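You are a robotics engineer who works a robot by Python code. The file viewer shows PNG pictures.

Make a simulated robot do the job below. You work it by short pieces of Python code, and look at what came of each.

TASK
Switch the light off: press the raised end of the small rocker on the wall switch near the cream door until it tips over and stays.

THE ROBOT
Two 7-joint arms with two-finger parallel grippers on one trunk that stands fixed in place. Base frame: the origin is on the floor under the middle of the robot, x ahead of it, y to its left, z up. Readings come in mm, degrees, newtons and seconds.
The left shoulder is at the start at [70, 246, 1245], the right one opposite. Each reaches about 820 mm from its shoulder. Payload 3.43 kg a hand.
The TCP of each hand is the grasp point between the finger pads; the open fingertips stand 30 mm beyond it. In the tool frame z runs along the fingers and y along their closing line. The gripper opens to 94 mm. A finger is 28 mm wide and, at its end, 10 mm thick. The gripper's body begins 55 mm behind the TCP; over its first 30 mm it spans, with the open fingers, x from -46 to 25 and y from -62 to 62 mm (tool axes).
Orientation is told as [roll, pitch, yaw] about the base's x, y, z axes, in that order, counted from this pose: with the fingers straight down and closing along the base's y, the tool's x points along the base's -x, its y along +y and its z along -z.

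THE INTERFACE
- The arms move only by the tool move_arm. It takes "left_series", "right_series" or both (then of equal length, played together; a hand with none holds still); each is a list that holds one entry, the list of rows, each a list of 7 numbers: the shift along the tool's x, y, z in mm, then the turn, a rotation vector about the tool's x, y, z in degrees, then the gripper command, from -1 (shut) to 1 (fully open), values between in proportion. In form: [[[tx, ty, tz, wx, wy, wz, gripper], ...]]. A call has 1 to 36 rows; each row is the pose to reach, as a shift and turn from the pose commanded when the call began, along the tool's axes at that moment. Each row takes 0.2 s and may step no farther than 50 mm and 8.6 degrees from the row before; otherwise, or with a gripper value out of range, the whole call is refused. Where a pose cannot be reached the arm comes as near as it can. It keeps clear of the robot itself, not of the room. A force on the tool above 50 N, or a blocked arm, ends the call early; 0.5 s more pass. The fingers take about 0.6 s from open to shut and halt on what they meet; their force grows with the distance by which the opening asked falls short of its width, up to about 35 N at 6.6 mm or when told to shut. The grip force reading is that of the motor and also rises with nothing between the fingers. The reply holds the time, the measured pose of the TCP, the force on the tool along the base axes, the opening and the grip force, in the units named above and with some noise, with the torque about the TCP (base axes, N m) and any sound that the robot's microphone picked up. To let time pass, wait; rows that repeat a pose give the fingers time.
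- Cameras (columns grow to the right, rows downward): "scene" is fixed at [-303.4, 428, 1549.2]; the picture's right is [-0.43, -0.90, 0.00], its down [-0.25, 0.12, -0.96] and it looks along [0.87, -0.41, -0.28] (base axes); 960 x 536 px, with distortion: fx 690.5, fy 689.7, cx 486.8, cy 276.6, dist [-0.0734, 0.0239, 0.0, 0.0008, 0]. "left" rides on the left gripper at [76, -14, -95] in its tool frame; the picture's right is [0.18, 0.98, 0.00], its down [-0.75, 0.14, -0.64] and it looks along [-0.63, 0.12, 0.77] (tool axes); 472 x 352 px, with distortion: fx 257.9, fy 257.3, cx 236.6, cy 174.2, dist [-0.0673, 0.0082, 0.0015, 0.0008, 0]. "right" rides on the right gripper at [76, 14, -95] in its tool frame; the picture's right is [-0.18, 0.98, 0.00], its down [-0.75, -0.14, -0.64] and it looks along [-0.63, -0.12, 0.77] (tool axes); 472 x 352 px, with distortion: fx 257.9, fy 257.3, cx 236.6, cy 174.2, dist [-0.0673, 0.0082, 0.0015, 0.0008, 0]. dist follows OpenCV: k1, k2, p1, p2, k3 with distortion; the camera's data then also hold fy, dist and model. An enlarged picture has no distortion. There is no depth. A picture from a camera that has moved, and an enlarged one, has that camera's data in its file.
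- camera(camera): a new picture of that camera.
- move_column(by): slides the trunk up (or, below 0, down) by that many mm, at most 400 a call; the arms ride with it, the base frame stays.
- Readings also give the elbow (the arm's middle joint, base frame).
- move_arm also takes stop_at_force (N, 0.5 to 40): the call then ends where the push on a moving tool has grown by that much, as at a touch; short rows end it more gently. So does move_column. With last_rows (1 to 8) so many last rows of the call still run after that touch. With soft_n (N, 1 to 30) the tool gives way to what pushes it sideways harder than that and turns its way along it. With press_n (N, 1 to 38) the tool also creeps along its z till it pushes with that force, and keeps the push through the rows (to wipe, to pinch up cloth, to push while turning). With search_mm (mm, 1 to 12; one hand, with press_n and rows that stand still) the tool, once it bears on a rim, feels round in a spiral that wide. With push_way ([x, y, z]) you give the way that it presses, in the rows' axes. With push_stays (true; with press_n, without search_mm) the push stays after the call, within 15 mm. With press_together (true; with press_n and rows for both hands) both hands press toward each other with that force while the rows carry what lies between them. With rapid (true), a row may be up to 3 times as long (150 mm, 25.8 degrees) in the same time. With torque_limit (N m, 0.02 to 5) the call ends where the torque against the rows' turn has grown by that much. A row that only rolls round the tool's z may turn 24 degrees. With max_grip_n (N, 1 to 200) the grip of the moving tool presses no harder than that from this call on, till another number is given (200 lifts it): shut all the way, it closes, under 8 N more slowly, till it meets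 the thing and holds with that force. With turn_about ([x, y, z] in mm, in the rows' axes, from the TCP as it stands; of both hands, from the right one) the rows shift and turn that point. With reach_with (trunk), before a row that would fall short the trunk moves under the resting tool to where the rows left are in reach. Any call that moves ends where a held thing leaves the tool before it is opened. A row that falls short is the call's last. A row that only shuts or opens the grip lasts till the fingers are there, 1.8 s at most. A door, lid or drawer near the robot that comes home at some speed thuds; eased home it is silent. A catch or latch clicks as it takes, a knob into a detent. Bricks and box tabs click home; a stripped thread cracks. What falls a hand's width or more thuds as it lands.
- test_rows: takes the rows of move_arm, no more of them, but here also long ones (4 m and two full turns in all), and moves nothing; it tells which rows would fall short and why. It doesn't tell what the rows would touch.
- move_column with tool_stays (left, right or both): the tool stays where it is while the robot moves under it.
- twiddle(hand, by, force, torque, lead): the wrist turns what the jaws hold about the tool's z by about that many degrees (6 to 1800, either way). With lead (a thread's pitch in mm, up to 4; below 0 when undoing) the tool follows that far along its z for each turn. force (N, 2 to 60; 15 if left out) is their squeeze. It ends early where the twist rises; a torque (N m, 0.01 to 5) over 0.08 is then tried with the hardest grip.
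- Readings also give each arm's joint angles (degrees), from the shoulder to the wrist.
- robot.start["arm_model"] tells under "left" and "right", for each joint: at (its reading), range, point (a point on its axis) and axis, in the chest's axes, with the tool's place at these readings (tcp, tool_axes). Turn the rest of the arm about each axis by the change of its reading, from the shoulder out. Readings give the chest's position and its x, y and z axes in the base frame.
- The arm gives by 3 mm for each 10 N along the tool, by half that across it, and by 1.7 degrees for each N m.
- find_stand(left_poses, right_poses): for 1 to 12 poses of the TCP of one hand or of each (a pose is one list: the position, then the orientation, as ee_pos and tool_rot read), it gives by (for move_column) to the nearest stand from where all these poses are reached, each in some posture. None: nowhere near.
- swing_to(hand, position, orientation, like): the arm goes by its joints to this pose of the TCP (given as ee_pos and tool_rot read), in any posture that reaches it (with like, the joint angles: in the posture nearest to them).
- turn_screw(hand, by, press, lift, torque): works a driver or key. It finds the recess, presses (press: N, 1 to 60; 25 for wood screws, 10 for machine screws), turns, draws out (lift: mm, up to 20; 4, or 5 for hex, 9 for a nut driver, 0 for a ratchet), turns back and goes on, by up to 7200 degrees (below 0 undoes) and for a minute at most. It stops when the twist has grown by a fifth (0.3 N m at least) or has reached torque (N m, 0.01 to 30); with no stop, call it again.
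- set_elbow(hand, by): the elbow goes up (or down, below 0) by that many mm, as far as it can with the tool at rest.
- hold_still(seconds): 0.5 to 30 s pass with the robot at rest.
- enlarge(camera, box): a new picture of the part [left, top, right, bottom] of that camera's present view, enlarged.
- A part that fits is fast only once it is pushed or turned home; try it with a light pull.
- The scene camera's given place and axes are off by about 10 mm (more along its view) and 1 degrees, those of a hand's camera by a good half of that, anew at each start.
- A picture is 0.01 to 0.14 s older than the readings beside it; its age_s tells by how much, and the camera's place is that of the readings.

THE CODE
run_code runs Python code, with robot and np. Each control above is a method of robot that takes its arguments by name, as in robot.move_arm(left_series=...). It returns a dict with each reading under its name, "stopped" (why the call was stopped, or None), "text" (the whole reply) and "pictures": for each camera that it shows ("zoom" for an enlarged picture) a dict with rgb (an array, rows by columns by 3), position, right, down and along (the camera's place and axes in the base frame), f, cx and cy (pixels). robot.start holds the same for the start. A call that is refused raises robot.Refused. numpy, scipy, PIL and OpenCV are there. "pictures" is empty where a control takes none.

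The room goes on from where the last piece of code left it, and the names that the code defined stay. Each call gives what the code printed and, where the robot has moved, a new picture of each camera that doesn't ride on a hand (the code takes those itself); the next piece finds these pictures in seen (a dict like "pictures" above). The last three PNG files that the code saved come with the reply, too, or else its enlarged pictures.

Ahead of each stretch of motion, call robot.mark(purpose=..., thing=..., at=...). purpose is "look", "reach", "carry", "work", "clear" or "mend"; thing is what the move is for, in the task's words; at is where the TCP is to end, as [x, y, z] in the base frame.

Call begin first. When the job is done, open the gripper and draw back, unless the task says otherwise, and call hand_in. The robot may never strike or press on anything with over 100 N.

Request:
begin()

```text
The code runs in /workdir/runs/start0.
t: 0.0
left_ee_pos: [344.8, 347.3, 1326.4]
left_tool_rot: [-0.1, -0.1, 0.1]
left_force: [-0.1, 0.0, 0.1]
left_wrist_torque: [0.0, 0.02, 0.03]
left_finger_gap: 93.9
left_gripper_force: 0.1
left_joint angles: [169.6, 72.8, 51.0, 112.2, 52.7, 161.3, 148.5]
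left_elbow: [107.7, 517.1, 1347.2]
right_ee_pos: [358.2, -9.5, 1345.7]
right_tool_rot: [0.0, 0.0, 0.0]
right_force: [0.3, -0.1, -0.4]
right_wrist_torque: [-0.03, 0.03, -0.03]
right_finger_gap: 93.9
right_gripper_force: 0.0
right_joint angles: [141.4, 20.0, 83.2, 92.9, 96.3, 122.6, -148.5]
right_elbow: [250.9, -316.3, 1463.9]
trunk travel left (down, up): [-825.0, 15.0]
chest position: [0.8, 1.1, 1245.6]
chest axes: [[1.0, 0.0, -0.0001], [0.0, 1.0, -0.0001], [0.0001, 0.0001, 1.0]]
at 0 s; pictures: scene
```

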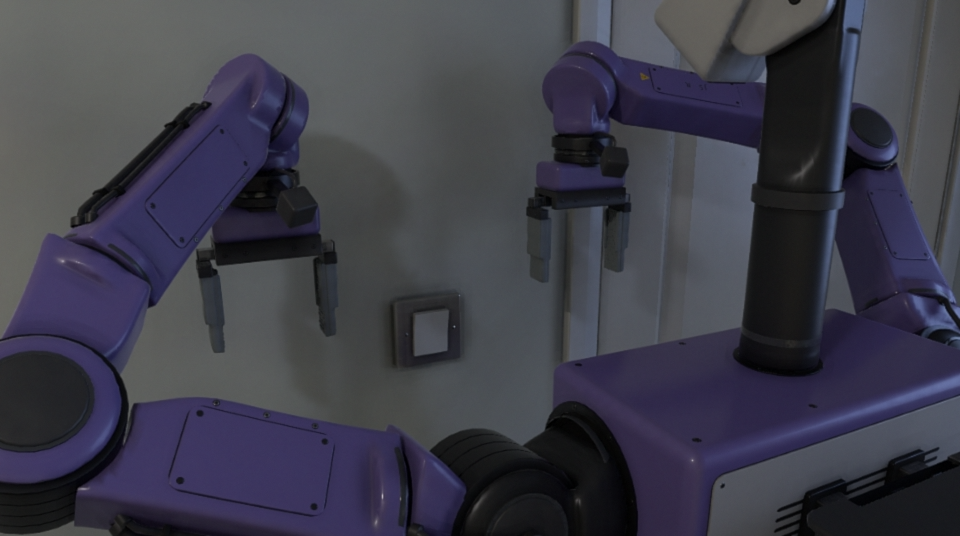

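```python
from PIL import Image
print(robot.start.keys())
print(robot.start['arm_model'])
z=robot.enlarge(camera='scene',box=[368,270,488,390])
p=z['pictures']['zoom']
print({k:v for k,v in p.items() if k!='rgb'},p['rgb'].shape)
Image.fromarray(p['rgb']).save('z.png')
for c in ['left','right']:
    r=robot.camera(camera=c)
    q=r['pictures'][c]
    print({k:v for k,v in q.items() if k!='rgb'})
    Image.fromarray(q['rgb']).resize((944,704)).save(c+'.png')
```

```text
dict_keys(['stopped', 'text', 't', 'left_ee_pos', 'left_tool_rot', 'left_force', 'left_wrist_torque', 'left_finger_gap', 'left_gripper_force', 'left_joint angles', 'left_elbow', 'right_ee_pos', 'right_tool_rot', 'right_force', 'right_wrist_torque', 'right_finger_gap', 'right_gripper_force', 'right_joint angles', 'right_elbow', 'trunk travel left (down, up)', 'chest position', 'chest axes', 'pictures', 'arm_model'])
{'left': {'at': [169.6, 72.76, 51.0, 112.23, 52.69, 161.35, 148.51], 'range': [[-66.0, 170.0], [-23.0, 147.0], [-147.0, 147.0], [2.0, 144.0], [-164.0, 164.0], [-164.0, 164.0], [-172.0, 172.0]], 'point': [[69.9, 176.9, 0.1], [69.9, 246.1, 0.1], [74.5, 329.1, 25.4], [107.7, 515.8, 102.8], [190.0, 477.9, 167.0], [344.0, 347.2, 271.7], [344.0, 347.2, 216.7]], 'axis': [[0.0, -1.0, -0.0001], [-0.9836, 0.0, 0.1805], [-0.0535, -0.955, -0.2916], [0.6559, 0.1866, -0.7314], [-0.6767, 0.5746, -0.4603], [-0.4524, 0.7383, 0.5002], [-0.0001, -0.0002, 1.0]], 'slides': [False, False, False, False, False, False, False], 'tcp': [344.0, 347.3, 81.7], 'tool_axes': [[-1.0, -0.0001, -0.0001], [-0.0001, 1.0, 0.0002], [0.0001, 0.0002, -1.0]]}, 'right': {'at': [141.37, 20.02, 83.19, 92.93, 96.34, 122.59, -148.53], 'range': [[-66.0, 170.0], [-23.0, 147.0], [-147.0, 147.0], [2.0, 144.0], [-164.0, 164.0], [-164.0, 164.0], [-172.0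, 172.0]], 'point': [[69.9, -177.2, 0.1], [69.9, -246.5, 0.0], [120.8, -276.2, 63.8], [248.7, -317.9, 218.2], [296.0, -225.1, 256.7], [358.4, -9.2, 291.7], [358.4, -9.2, 236.7]], 'axis': [[0.0, -1.0, -0.0001], [0.7812, 0.0001, -0.6243], [0.5865, -0.3425, 0.734], [-0.7504, 0.1113, 0.6516], [0.2744, 0.9492, 0.1539], [-0.452, 0.7387, -0.5], [-0.0001, 0.0002, -1.0]], 'slides': [False, False, False, False, False, False, False], 'tcp': [358.4, -9.2, 101.7], 'tool_axes': [[-1.0, 0.0, 0.0], [0.0, 1.0, 0.0002], [-0.0001, 0.0002, -1.0]]}}
{'position': array([-303.4,  428. , 1549.2]), 'right': array([-0.4308, -0.9024,  0.    ]), 'down': array([-0.2515,  0.12  , -0.9604]), 'along': array([ 0.8667, -0.4137, -0.2787]), 'f': 3077.9, 'cx': 743.3, 'cy': 29.3, 'age_s': 0.125} (538, 960, 3)
{'position': array([ 267.8,  332.5, 1422.8]), 'right': array([-1.833e-01,  9.831e-01,  6.000e-04]), 'down': array([0.754 , 0.1402, 0.6417]), 'along': array([ 0.6308,  0.1181, -0.767 ]), 'f': 257.9, 'cx': 236.6, 'cy': 174.2, 'fy': 257.3, 'dist': array([-0.0673,  0.0082,  0.0015,  0.0008,  0.    ]), 'model': 'radial', 'age_s': 0.135}
{'position': array([ 282. ,    6.5, 1441.2]), 'right': array([1.833e-01, 9.830e-01, 3.000e-04]), 'down': array([ 0.7541, -0.1408,  0.6413]), 'along': array([ 0.6305, -0.1174, -0.7672]), 'f': 257.9, 'cx': 236.6, 'cy': 174.2, 'fy': 257.3, 'dist': array([-0.0673,  0.0082,  0.0015,  0.0008,  0.    ]), 'model': 'radial', 'age_s': 0.119}
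at 0 s; pictures: z.png, left.png, right.png
```

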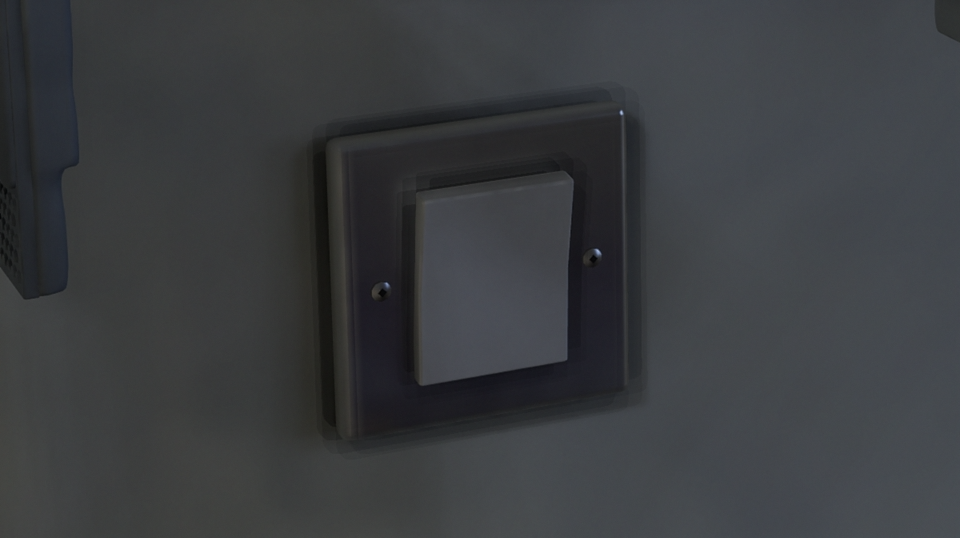

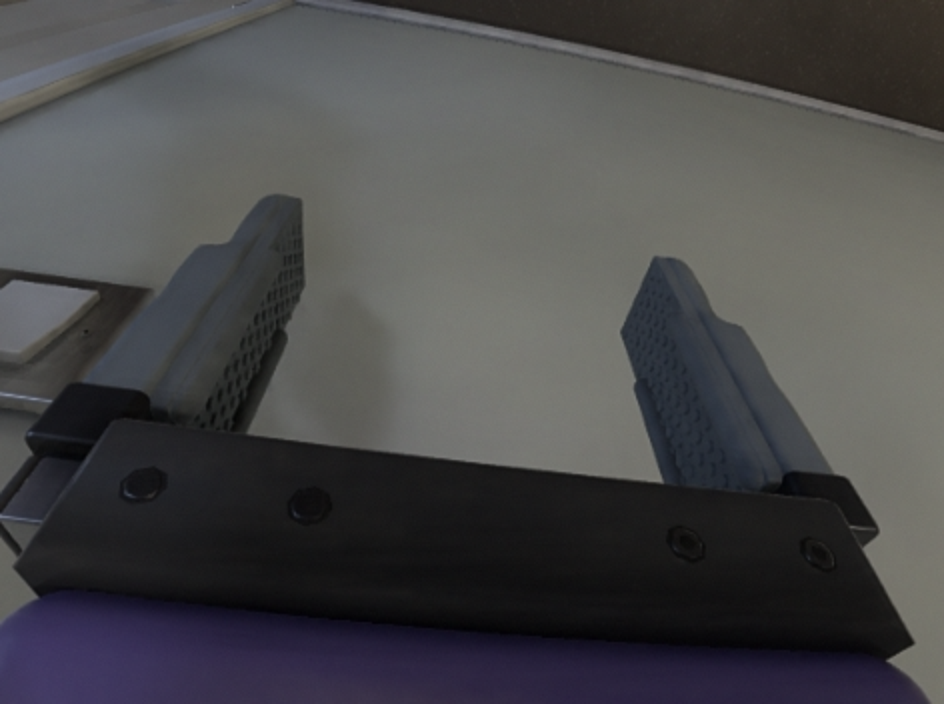

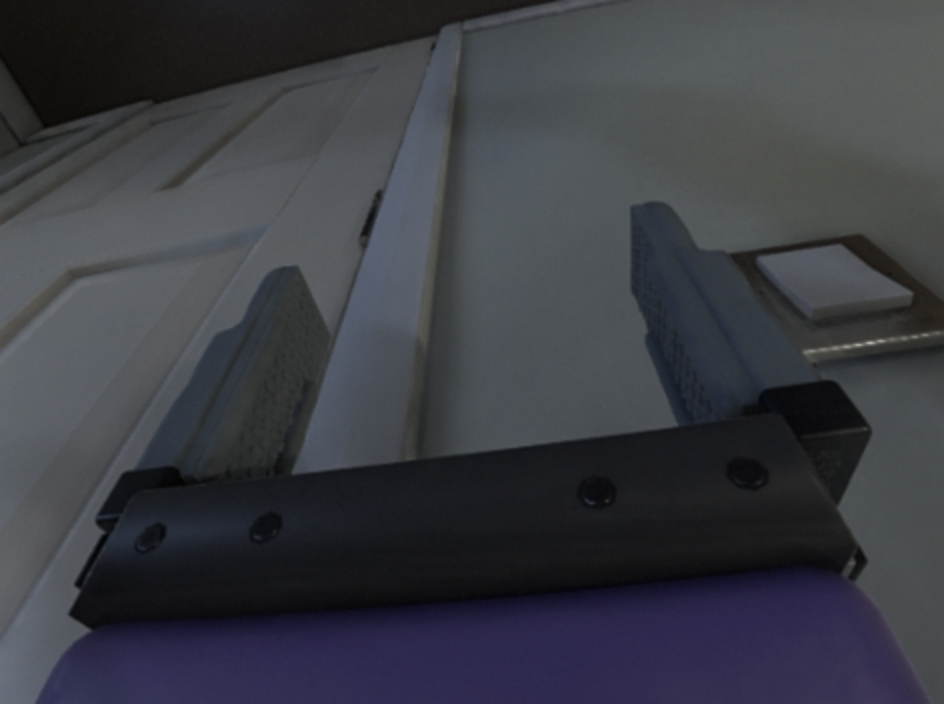

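```python
def save(p,name,gain=1.0):
    a=np.clip(p['rgb'].astype(float)*gain,0,255).astype(np.uint8)
    Image.fromarray(a).save(name)
def info(p): return {k:v for k,v in p.items() if k!='rgb'}
zs=robot.enlarge(camera='scene',box=[380,280,480,380])['pictures']['zoom']
zl=robot.enlarge(camera='left',box=[0,120,100,220])['pictures']['zoom']
zr=robot.enlarge(camera='right',box=[360,100,472,200])['pictures']['zoom']
for n,p in [('zs',zs),('zl',zl),('zr',zr)]:
    save(p,n+'.png',1.8); print(n,info(p),p['rgb'].shape)
```

```text
zs {'position': array([-303.4,  428. , 1549.2]), 'right': array([-0.4308, -0.9024,  0.    ]), 'down': array([-0.2515,  0.12  , -0.9604]), 'along': array([ 0.8667, -0.4137, -0.2787]), 'f': 3694.6, 'cx': 784.9, 'cy': -18.2, 'age_s': 0.125} (538, 960, 3)
zl {'position': array([ 267.8,  332.5, 1422.8]), 'right': array([-1.833e-01,  9.831e-01,  6.000e-04]), 'down': array([0.754 , 0.1402, 0.6417]), 'along': array([ 0.6308,  0.1181, -0.767 ]), 'f': 847.7, 'cx': 866.6, 'cy': 191.7, 'age_s': 0.135} (351, 472, 3)
zr {'position': array([ 282. ,    6.5, 1441.2]), 'right': array([1.833e-01, 9.830e-01, 3.000e-04]), 'down': array([ 0.7541, -0.1408,  0.6413]), 'along': array([ 0.6305, -0.1174, -0.7672]), 'f': 849.1, 'cx': -382.4, 'cy': 261.8, 'age_s': 0.119} (351, 472, 3)
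at 0 s; pictures: zs.png, zl.png, zr.png
```

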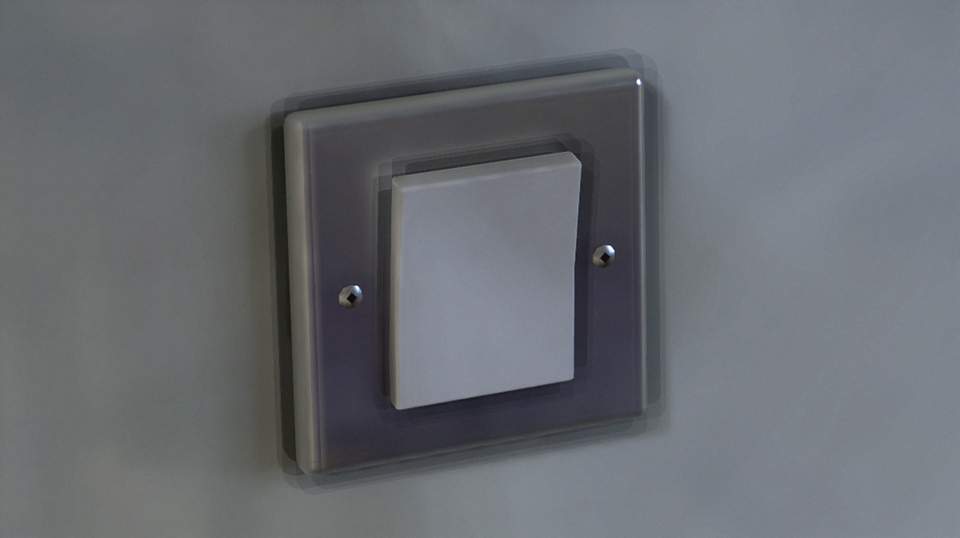

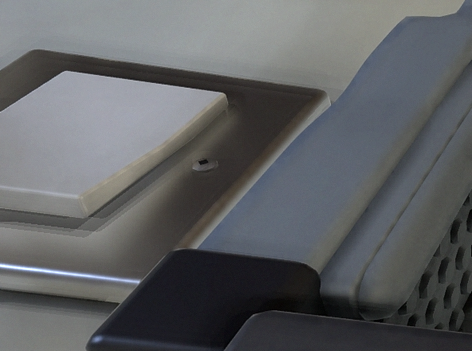

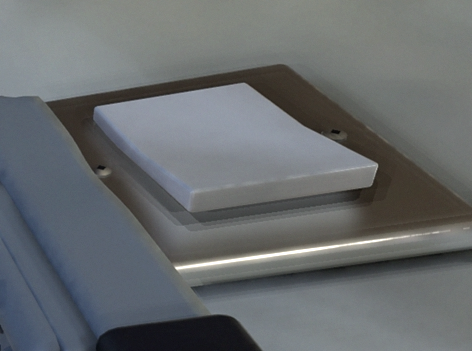

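```python
def ray(p,u,v):
    d=p['along']+p['right']*(u-p['cx'])/p['f']+p['down']*(v-p['cy'])/p['f']
    return np.array(p['position'],float),d/np.linalg.norm(d)
def tri(rs):
    A=np.zeros((3,3));b=np.zeros(3)
    for o,d in rs:
        M=np.eye(3)-np.outer(d,d);A+=M;b+=M@o
    x=np.linalg.solve(A,b)
    return x,[round(float(np.linalg.norm(np.cross(x-o,d))),1) for o,d in rs]
pts={'TL':[(zs,400,187),(zl,83,196),(zr,378,165)],
'TR':[(zs,581,163),(zr,191,190)],
'BL':[(zs,398,408),(zl,226,94),(zr,245,83)],
'BR':[(zs,573,378),(zl,66,71),(zr,95,107)],
'sL':[(zs,351,297),(zl,204,163),(zr,335,132)],
'sR':[(zs,604,257),(zr,102,169)]}
for k,v in pts.items():
    x,e=tri([ray(*a) for a in v]); print(k,x.round(1),e)
    if len(v)==3:
        x,e=tri([ray(*a) for a in v[1:]]); print('   hands',x.round(1),e)
```

```text
TL [ 431.2  170.6 1270.4] [6.6, 3.1, 4.8]
   hands [ 431.9  170.4 1265.3] [1.1, 1.1]
TR [ 429.   125.9 1272.9] [5.1, 5.1]
BL [ 437.8  170.8 1215.9] [5.8, 3.3, 4.5]
   hands [ 439.   170.8 1209.9] [1.1, 1.1]
BR [ 437.8  127.8 1215.9] [5.5, 3.4, 4.1]
   hands [ 439.   127.4 1210.1] [1.0, 1.0]
sL [ 440.1  180.  1243.4] [6.0, 2.8, 4.8]
   hands [ 441.1  179.8 1238.1] [1.4, 1.4]
sR [ 438.2  117.1 1246.5] [4.3, 4.3]
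at 0 s; pictures: none, as the robot has not moved
```

```python
from scipy.spatial.transform import Rotation as Rot
R0=np.diag([-1.,1,-1])
def Rm(rpy): return Rot.from_euler('xyz',rpy,degrees=True).as_matrix()@R0
def row(p0,Ra,p,Rb,g):
    return [*map(float,Ra.T@(np.array(p)-p0)),*map(float,Rot.from_matrix(Ra.T@Rb).as_rotvec(degrees=True)),float(g)]
st=robot.start
for hand in ['left','right']:
    p0=np.array(st[hand+'_ee_pos']);Ra=Rm(st[hand+'_tool_rot'])
    for pitch in [-45,-60,-75,-90]:
        Rb=Rm([0,pitch,0])
        tip=np.array([431,149,1258.])
        p=tip-Rb@np.array([-12,0,30])
        rows=[row(p0,Ra,p-[40,0,0],Rb,-1),row(p0,Ra,p+[8,0,0],Rb,-1)]
        try:
            r=robot.test_rows(**{hand+'_series':[rows]})
            print(hand,pitch,p.round(),r['text'])
        except robot.Refused as e: print(hand,pitch,'refused',e)
a=robot.enlarge(camera='scene',box=[180,240,360,370])['pictures']['zoom'];save(a,'f1.png',1.8)
a=robot.enlarge(camera='scene',box=[510,180,650,295])['pictures']['zoom'];save(a,'f2.png',1.8)
```

```text
left -45 [ 401.  149. 1271.] left hand would fall short: row 1, 2 (row 1: joint 6, 7 at its end (1 is at the shoulder); short by 96.0 mm and 21.0 degrees; another posture of the arm reaches the last pose; with reach_with the robot looks for a place from which the rows are in reach)
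left -60 [ 399.  149. 1263.] left hand would fall short: row 1, 2 (row 1: joint 3, 7 at its end (1 is at the shoulder); short by 116.0 mm and 34.0 degrees; the last pose is in reach with the trunk moved by -50.0 mm; with reach_with the robot looks for a place from which the rows are in reach)
left -75 [ 399.  149. 1254.] left hand would fall short: row 1, 2 (row 1: joint 3, 7 at its end (1 is at the shoulder); short by 139.0 mm and 50.0 degrees; the last pose is in reach with the trunk moved by -150.0 mm; with reach_with the robot looks for a place from which the rows are in reach)
left -90 [ 401.  149. 1246.] left hand would fall short: row 1, 2 (row 1: joint 3, 7 at its end (1 is at the shoulder); short by 153.0 mm and 64.0 degrees; the last pose is in reach with the trunk moved by -200.0 mm; with reach_with the robot looks for a place from which the rows are in reach)
right -45 [ 401.  149. 1271.] every row is in reach
right -60 [ 399.  149. 1263.] every row is in reach
right -75 [ 399.  149. 1254.] right hand would fall short: row 1, 2 (row 1: the arm would meet the robot's body; short by 4.0 mm and 2.0 degrees; another posture of the arm reaches the last pose; with reach_with the robot looks for a place from which the rows are in reach)
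right -90 [ 401.  149. 1246.] right hand would fall short: row 1, 2 (row 1: the arm would meet the robot's body; short by 31.0 mm and 15.0 degrees; another posture of the arm reaches the last pose; with reach_with the robot looks for a place from which the rows are in reach)
at 0 s; pictures: scene, f1.png, f2.png
```

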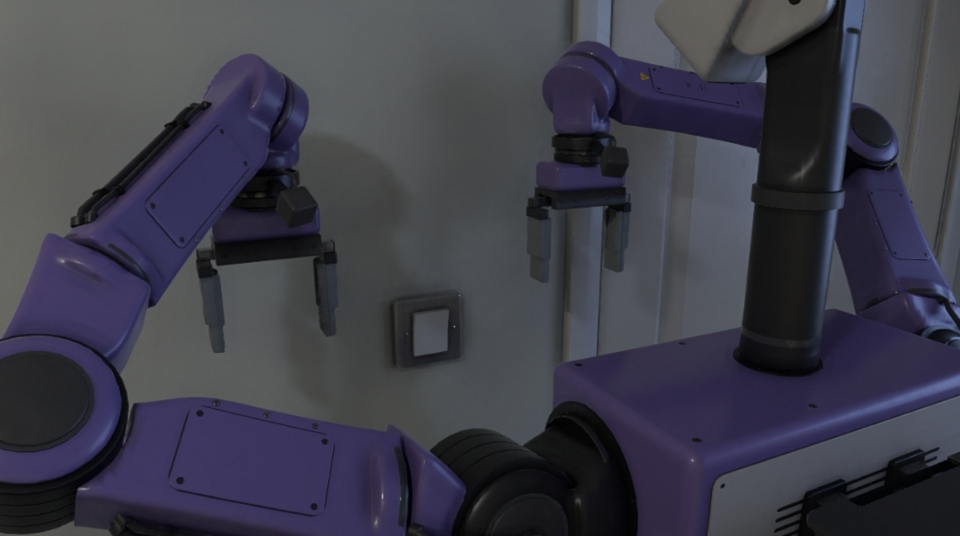

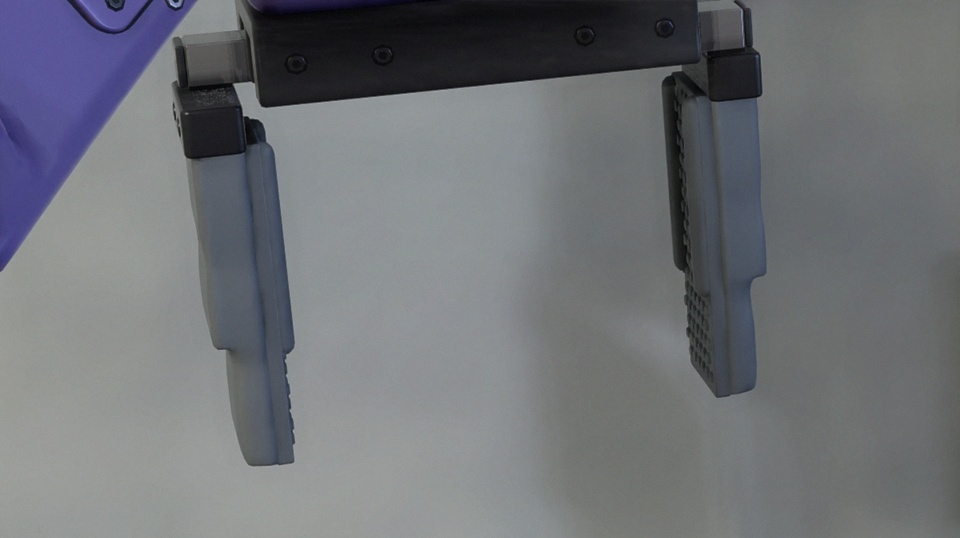

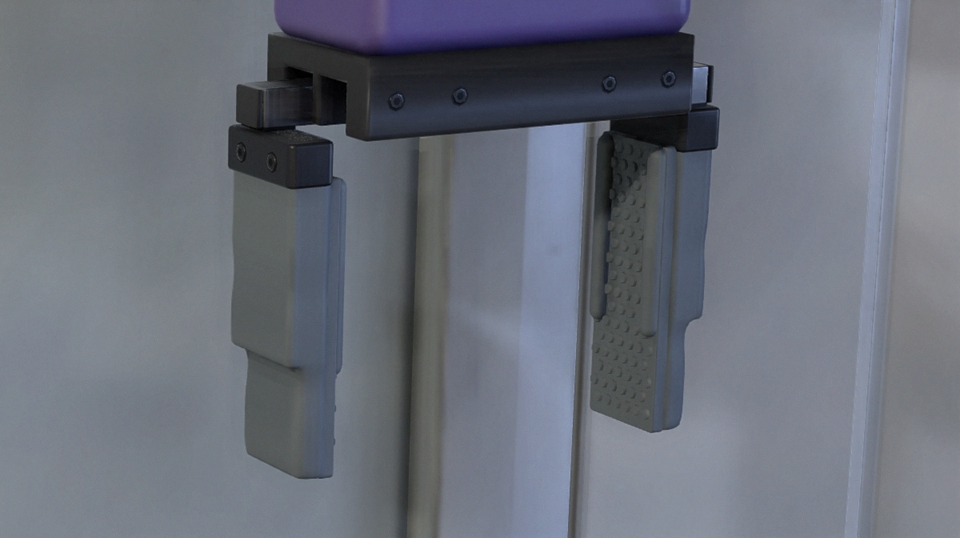

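```python
from scipy.spatial.transform import Slerp
EDGE=np.array([-14,0,30.])
Rp=Rm([0,-55,0])
p0=np.array(st['right_ee_pos']);Ra=Rm(st['right_tool_rot'])
pre=np.array([396,149,1258.])-Rp@EDGE
sl=Slerp([0,1],Rot.from_matrix([Ra,Rp]))
N=11
rows=[]
for i in range(1,N+1):
    t=i/N; s=t*t*(3-2*t)
    rows.append(row(p0,Ra,p0+(pre-p0)*s,sl(s).as_matrix(),max(-1,1-2*i/6)))
t=robot.test_rows(right_series=[rows]);print(pre,t['text'])
if 'every row is in reach' in t['text']:
    robot.mark(purpose='reach',thing='raised end of the rocker on the wall switch',at=pre.round(1).tolist())
    r=robot.move_arm(right_series=[rows],stop_at_force=None) if False else robot.move_arm(right_series=[rows])
    print(r['text'])
    q=robot.camera(camera='right')['pictures']['right'];print(info(q))
    Image.fromarray(np.clip(q['rgb']*1.5,0,255).astype(np.uint8)).resize((944,704)).save('right.png')
```

```text
[ 363.39536856  149.         1263.73916447] every row is in reach
t: 2.6
left_ee_pos: [344.5, 346.8, 1326.2]
left_tool_rot: [-0.1, -0.1, 0.1]
left_force: [0.7, 1.0, 0.3]
left_wrist_torque: [-0.01, 0.01, -0.03]
left_finger_gap: 93.9
left_gripper_force: 0.1
left_joint angles: [169.6, 72.8, 51.0, 112.2, 52.7, 161.3, 148.5]
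left_elbow: [107.7, 517.1, 1347.2]
right_ee_pos: [364.4, 151.0, 1264.1]
right_tool_rot: [0.2, -54.8, -0.3]
right_force: [0.0, 0.5, 0.6]
right_wrist_torque: [0.04, -0.02, -0.02]
right_finger_gap: 0.0
right_gripper_force: 27.1
right_joint angles: [149.6, -10.0, 81.5, 102.3, 63.6, 95.7, -97.0]
right_elbow: [216.4, -168.2, 1479.5]
right joints allow a turn about the tool's z of: [320.0, -80.0]
trunk travel left (down, up): [-825.0, 15.0]
chest position: [0.8, 1.4, 1245.6]
chest axes: [[1.0, 0.0, -0.0001], [0.0, 1.0, -0.0004], [0.0001, 0.0004, 1.0]]
{'position': array([ 241.9,  165.3, 1255.8]), 'right': array([0.1074, 0.9827, 0.151 ]), 'down': array([-0.0918, -0.1415,  0.9857]), 'along': array([ 0.99  , -0.1198,  0.075 ]), 'f': 257.9, 'cx': 236.6, 'cy': 174.2, 'fy': 257.3, 'dist': array([-0.0673,  0.0082,  0.0015,  0.0008,  0.    ]), 'model': 'radial', 'age_s': 0.13}
at 3 s; pictures: scene, right.png
```

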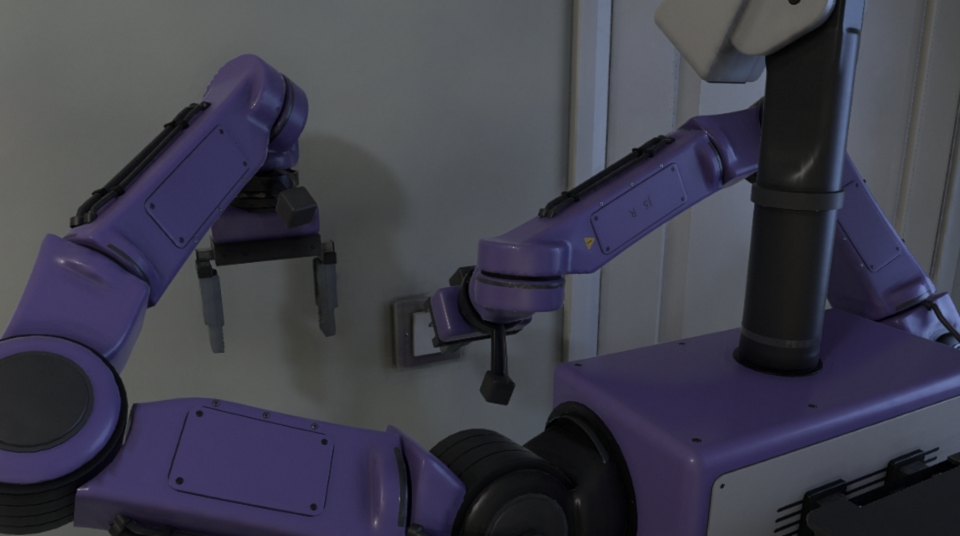

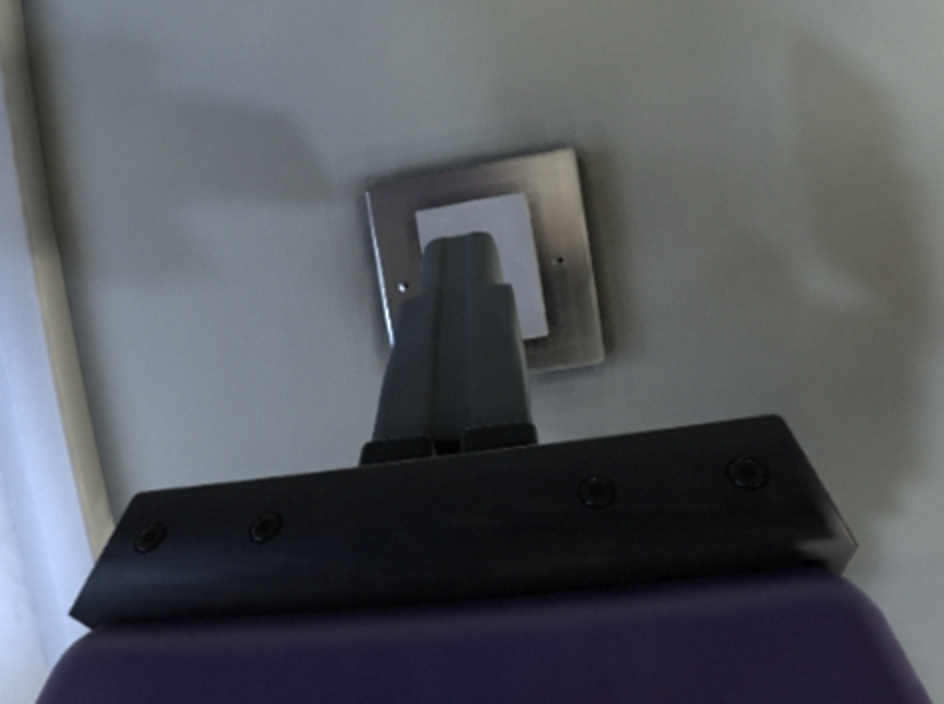

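```python
z2=robot.enlarge(camera='right',box=[170,65,320,200])['pictures']['zoom'];print(info(z2),z2['rgb'].shape)
def proj(p,x):
    d=np.array(x)-p['position'];return np.array([p['cx']+p['f']*(d@p['right'])/(d@p['along']),p['cy']+p['f']*(d@p['down'])/(d@p['along'])])
im=Image.fromarray(np.clip(z2['rgb']*1.6,0,255).astype(np.uint8));im=im.resize((im.width*2,im.height*2),Image.BICUBIC);im.save('z2.png')
pc=np.array(r['right_ee_pos']);Rc=Rm(r['right_tool_rot'])
for n,x in {'TL':[431.9,170.4,1265.3],'BL':[439,170.8,1209.9],'BR':[439,127.4,1210.1],'sL':[441.1,179.8,1238.1],'tiplow':pc+Rc@[14,0,30]}.items(): print(n,(2*proj(z2,x)).round())
```

```text
{'position': array([ 241.9,  165.3, 1255.8]), 'right': array([0.1074, 0.9827, 0.151 ]), 'down': array([-0.0918, -0.1415,  0.9857]), 'along': array([ 0.99  , -0.1198,  0.075 ]), 'f': 656.4, 'cx': 214.1, 'cy': 284.5, 'age_s': 0.13} (351, 472, 3)
TL [616. 508.]
BL [563. 128.]
BR [274. 182.]
sL [651. 313.]
tiplow [407. 275.]
at 3 s; pictures: z2.png
```

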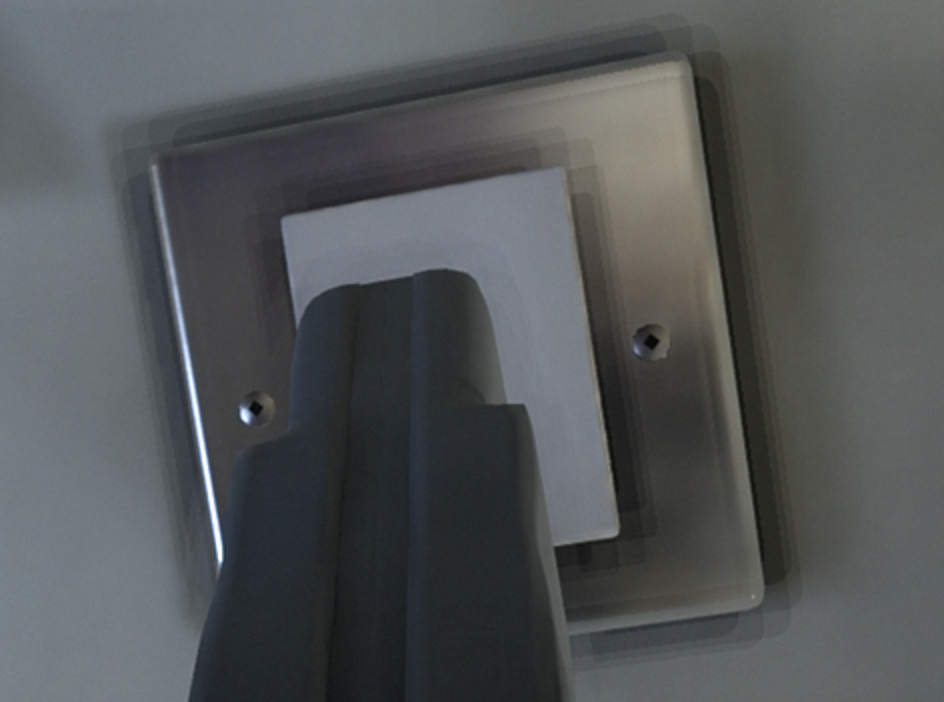

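```python
print(tri([ray(z2,619/2,535/2),ray(zr,378,165)]),tri([ray(z2,564/2,167/2),ray(zr,245,83)]))
dx=[5,10,15,20,23.5,26]+list(np.arange(27.5,45.6,1.5))
rows=[]
for d in dx:
    s=min(1,d/20)
    rows.append([*map(float,Rp.T@np.array([d,0.3*s,2.5*s])),0,0,0,-1])
robot.mark(purpose='work',thing='raised end of the rocker on the wall switch',at=(pc+[40,0.3,2.5]).round(1).tolist())
r=robot.move_arm(right_series=[rows],stop_at_force=8)
print(r['text'])
print('edge',np.array(r['right_ee_pos'])+Rm(r['right_tool_rot'])@EDGE)
z3=robot.enlarge(camera='right',box=[150,45,340,220])['pictures']['zoom']
im=Image.fromarray(np.clip(z3['rgb']*1.6,0,255).astype(np.uint8));im=im.resize((im.width*2,im.height*2),Image.BICUBIC);im.save('z3.png')
a=robot.enlarge(camera='scene',box=[380,280,480,380])['pictures']['zoom'];save(a,'zs3.png',1.8)
```

```text
(array([ 428.79162003,  169.10218057, 1268.05806504]), [1.5, 1.5]) (array([ 435.13474028,  168.70075917, 1215.03740972]), [1.7, 1.7])
t: 7.1
left_ee_pos: [342.5, 348.5, 1326.0]
left_tool_rot: [-0.1, -0.1, 0.1]
left_force: [-0.4, -0.4, -0.1]
left_wrist_torque: [0.02, 0.02, -0.04]
left_finger_gap: 93.9
left_gripper_force: 0.0
left_joint angles: [169.5, 72.8, 51.0, 112.2, 52.7, 161.3, 148.5]
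left_elbow: [107.7, 517.1, 1347.2]
right_ee_pos: [401.3, 149.1, 1267.2]
right_tool_rot: [0.1, -54.5, -0.1]
right_force: [-3.9, -0.8, -1.5]
right_wrist_torque: [0.04, 0.06, -0.01]
right_finger_gap: 0.0
right_gripper_force: 27.0
right_joint angles: [146.6, -9.3, 77.9, 98.4, 62.7, 92.4, -100.0]
right_elbow: [231.3, -169.6, 1476.3]
right joints allow a turn about the tool's z of: [330.0, -70.0]
trunk travel left (down, up): [-825.0, 15.0]
chest position: [-1.2, 1.5, 1245.1]
chest axes: [[1.0, -0.0001, 0.0009], [0.0001, 1.0, -0.0002], [-0.0009, 0.0002, 1.0]]
heard: click
stopped in row 19 (right hand): the force on the tool changed by as much as was asked; the commanded pose now lies on the row's line, as far along as the tool got
edge [ 433.85331154  149.09554363 1261.17655512]
at 7 s; pictures: scene, z3.png, zs3.png
```

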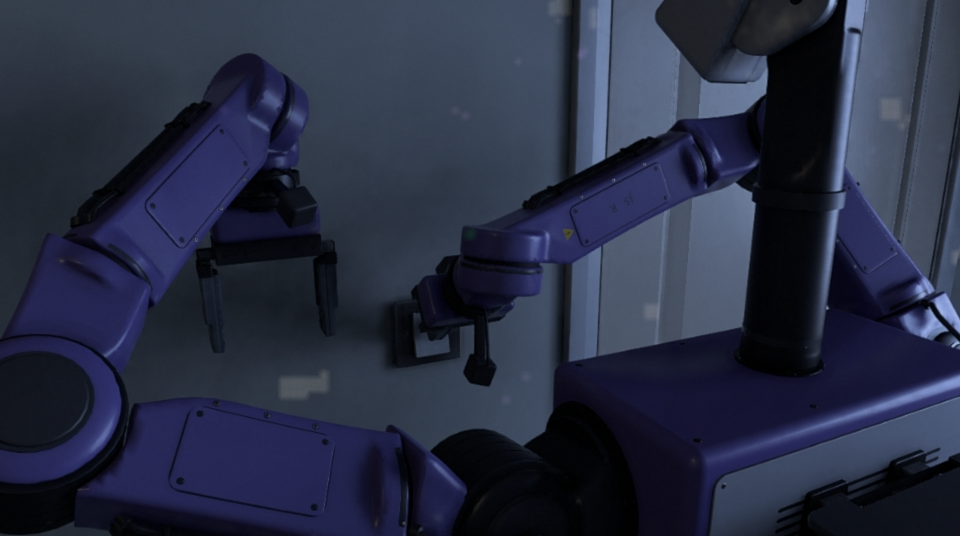

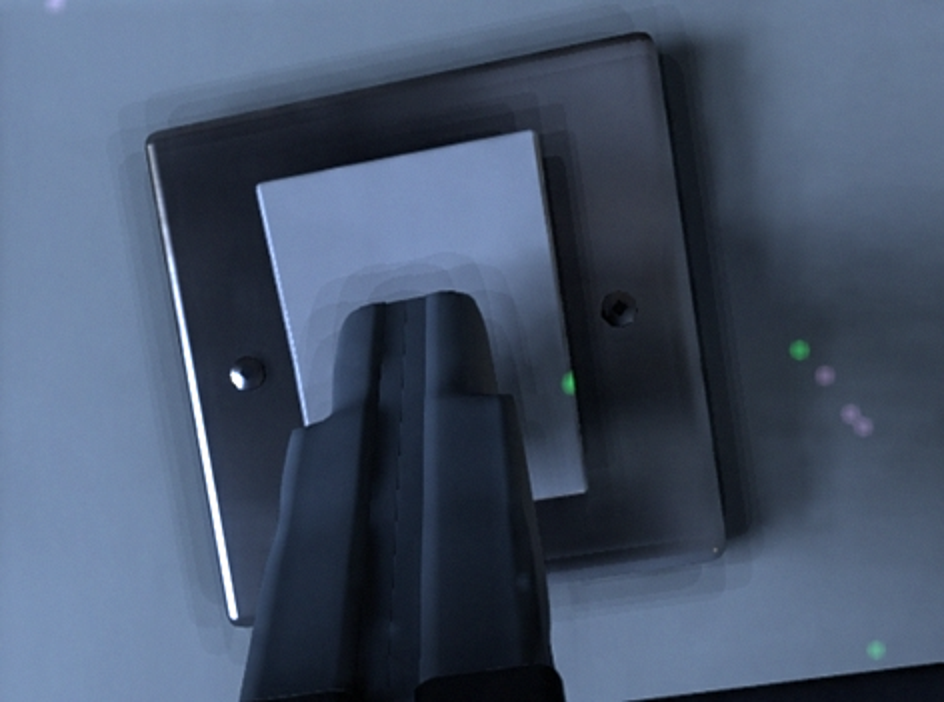

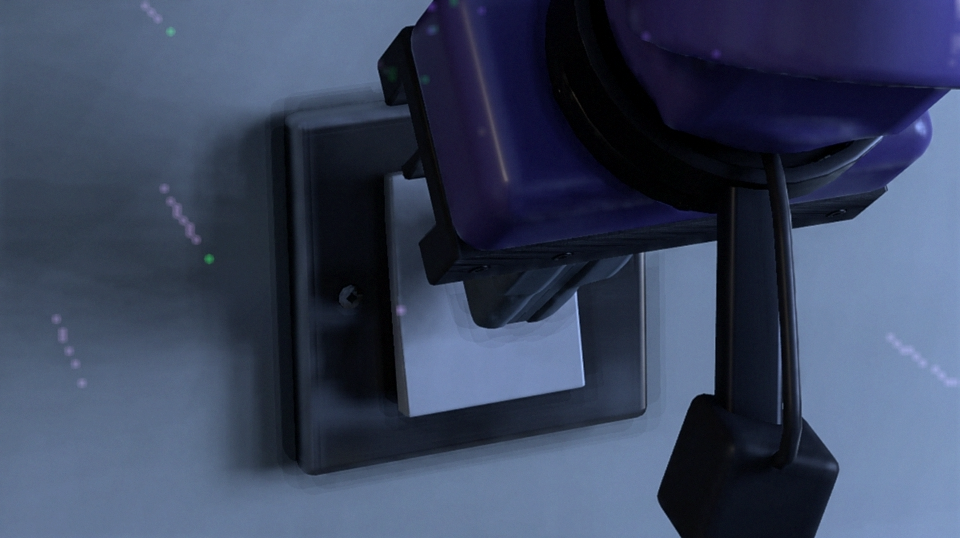

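```python
pc=np.array(r['right_ee_pos'])
D=[(-8,0,0,-1),(-24,-2,4,-1),(-44,-10,14,-0.4),(-60,-24,28,0.3),(-70,-40,42,1),(-75,-52,52,1),(-76,-56,55,1)]
rows=[[*map(float,Rp.T@np.array(d[:3])),0,0,0,d[3]] for d in D]
t=robot.test_rows(right_series=[rows]);print(t['text'])
if 'every row is in reach' in t['text']:
    robot.mark(purpose='clear',thing='wall switch',at=(pc+D[-1][:3]).round(1).tolist())
    r=robot.move_arm(right_series=[rows]);print(r['text'])
    a=robot.enlarge(camera='scene',box=[380,280,480,380])['pictures']['zoom'];save(a,'zs4.png',2.2)
    b=robot.enlarge(camera='left',box=[0,120,100,220])['pictures']['zoom'];save(b,'zl4.png',2.2)
```

```text
every row is in reach
t: 9.0
left_ee_pos: [345.2, 347.0, 1325.3]
left_tool_rot: [-0.1, -0.1, 0.1]
left_force: [0.0, 0.2, 0.1]
left_wrist_torque: [-0.04, 0.02, -0.04]
left_finger_gap: 93.9
left_gripper_force: 0.0
left_joint angles: [169.6, 72.8, 51.0, 112.2, 52.7, 161.3, 148.5]
left_elbow: [107.7, 517.1, 1347.2]
right_ee_pos: [327.0, 94.1, 1324.4]
right_tool_rot: [-0.1, -55.1, 0.3]
right_force: [-0.6, 0.0, -0.2]
right_wrist_torque: [0.0, 0.0, 0.02]
right_finger_gap: 94.2
right_gripper_force: 0.2
right_joint angles: [156.2, 3.1, 87.0, 111.7, 68.4, 100.5, -103.4]
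right_elbow: [191.4, -233.7, 1509.0]
right joints allow a turn about the tool's z of: [320.0, -70.0]
trunk travel left (down, up): [-825.0, 15.0]
chest position: [-0.5, 0.9, 1244.2]
chest axes: [[1.0, 0.0, -0.0001], [0.0, 1.0, -0.0002], [0.0001, 0.0002, 1.0]]
at 9 s; pictures: scene, zs4.png, zl4.png
```

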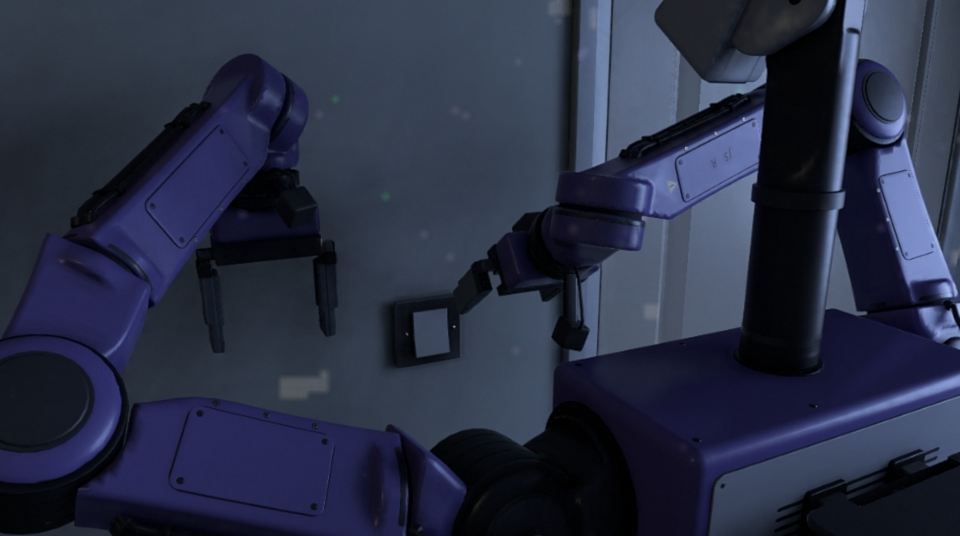

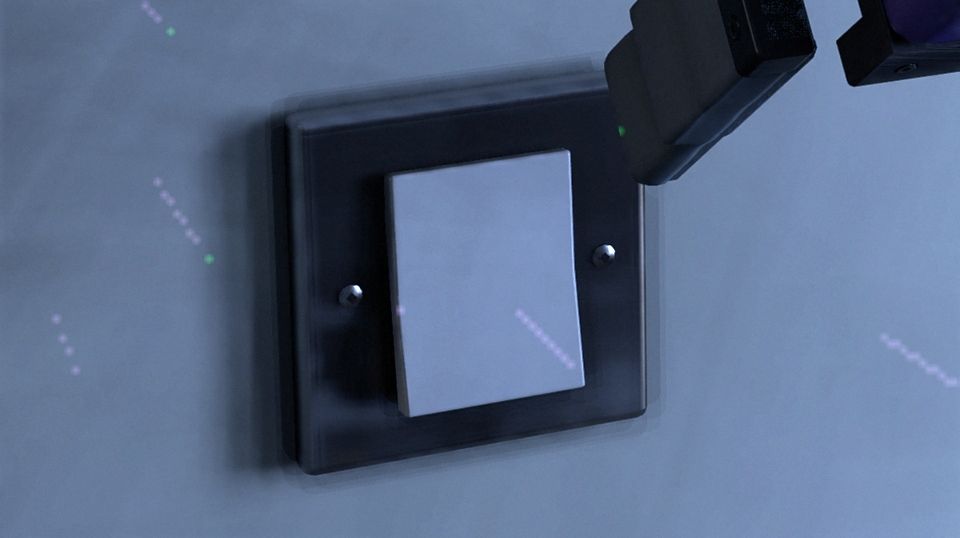

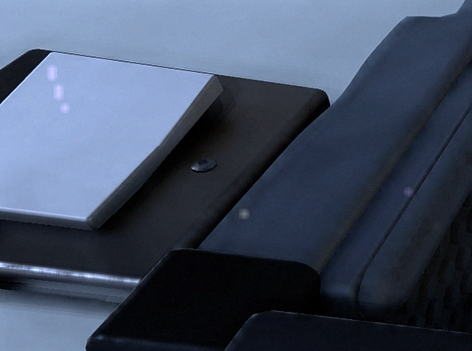

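Request:
hand_in()

```text
Handed in.
```

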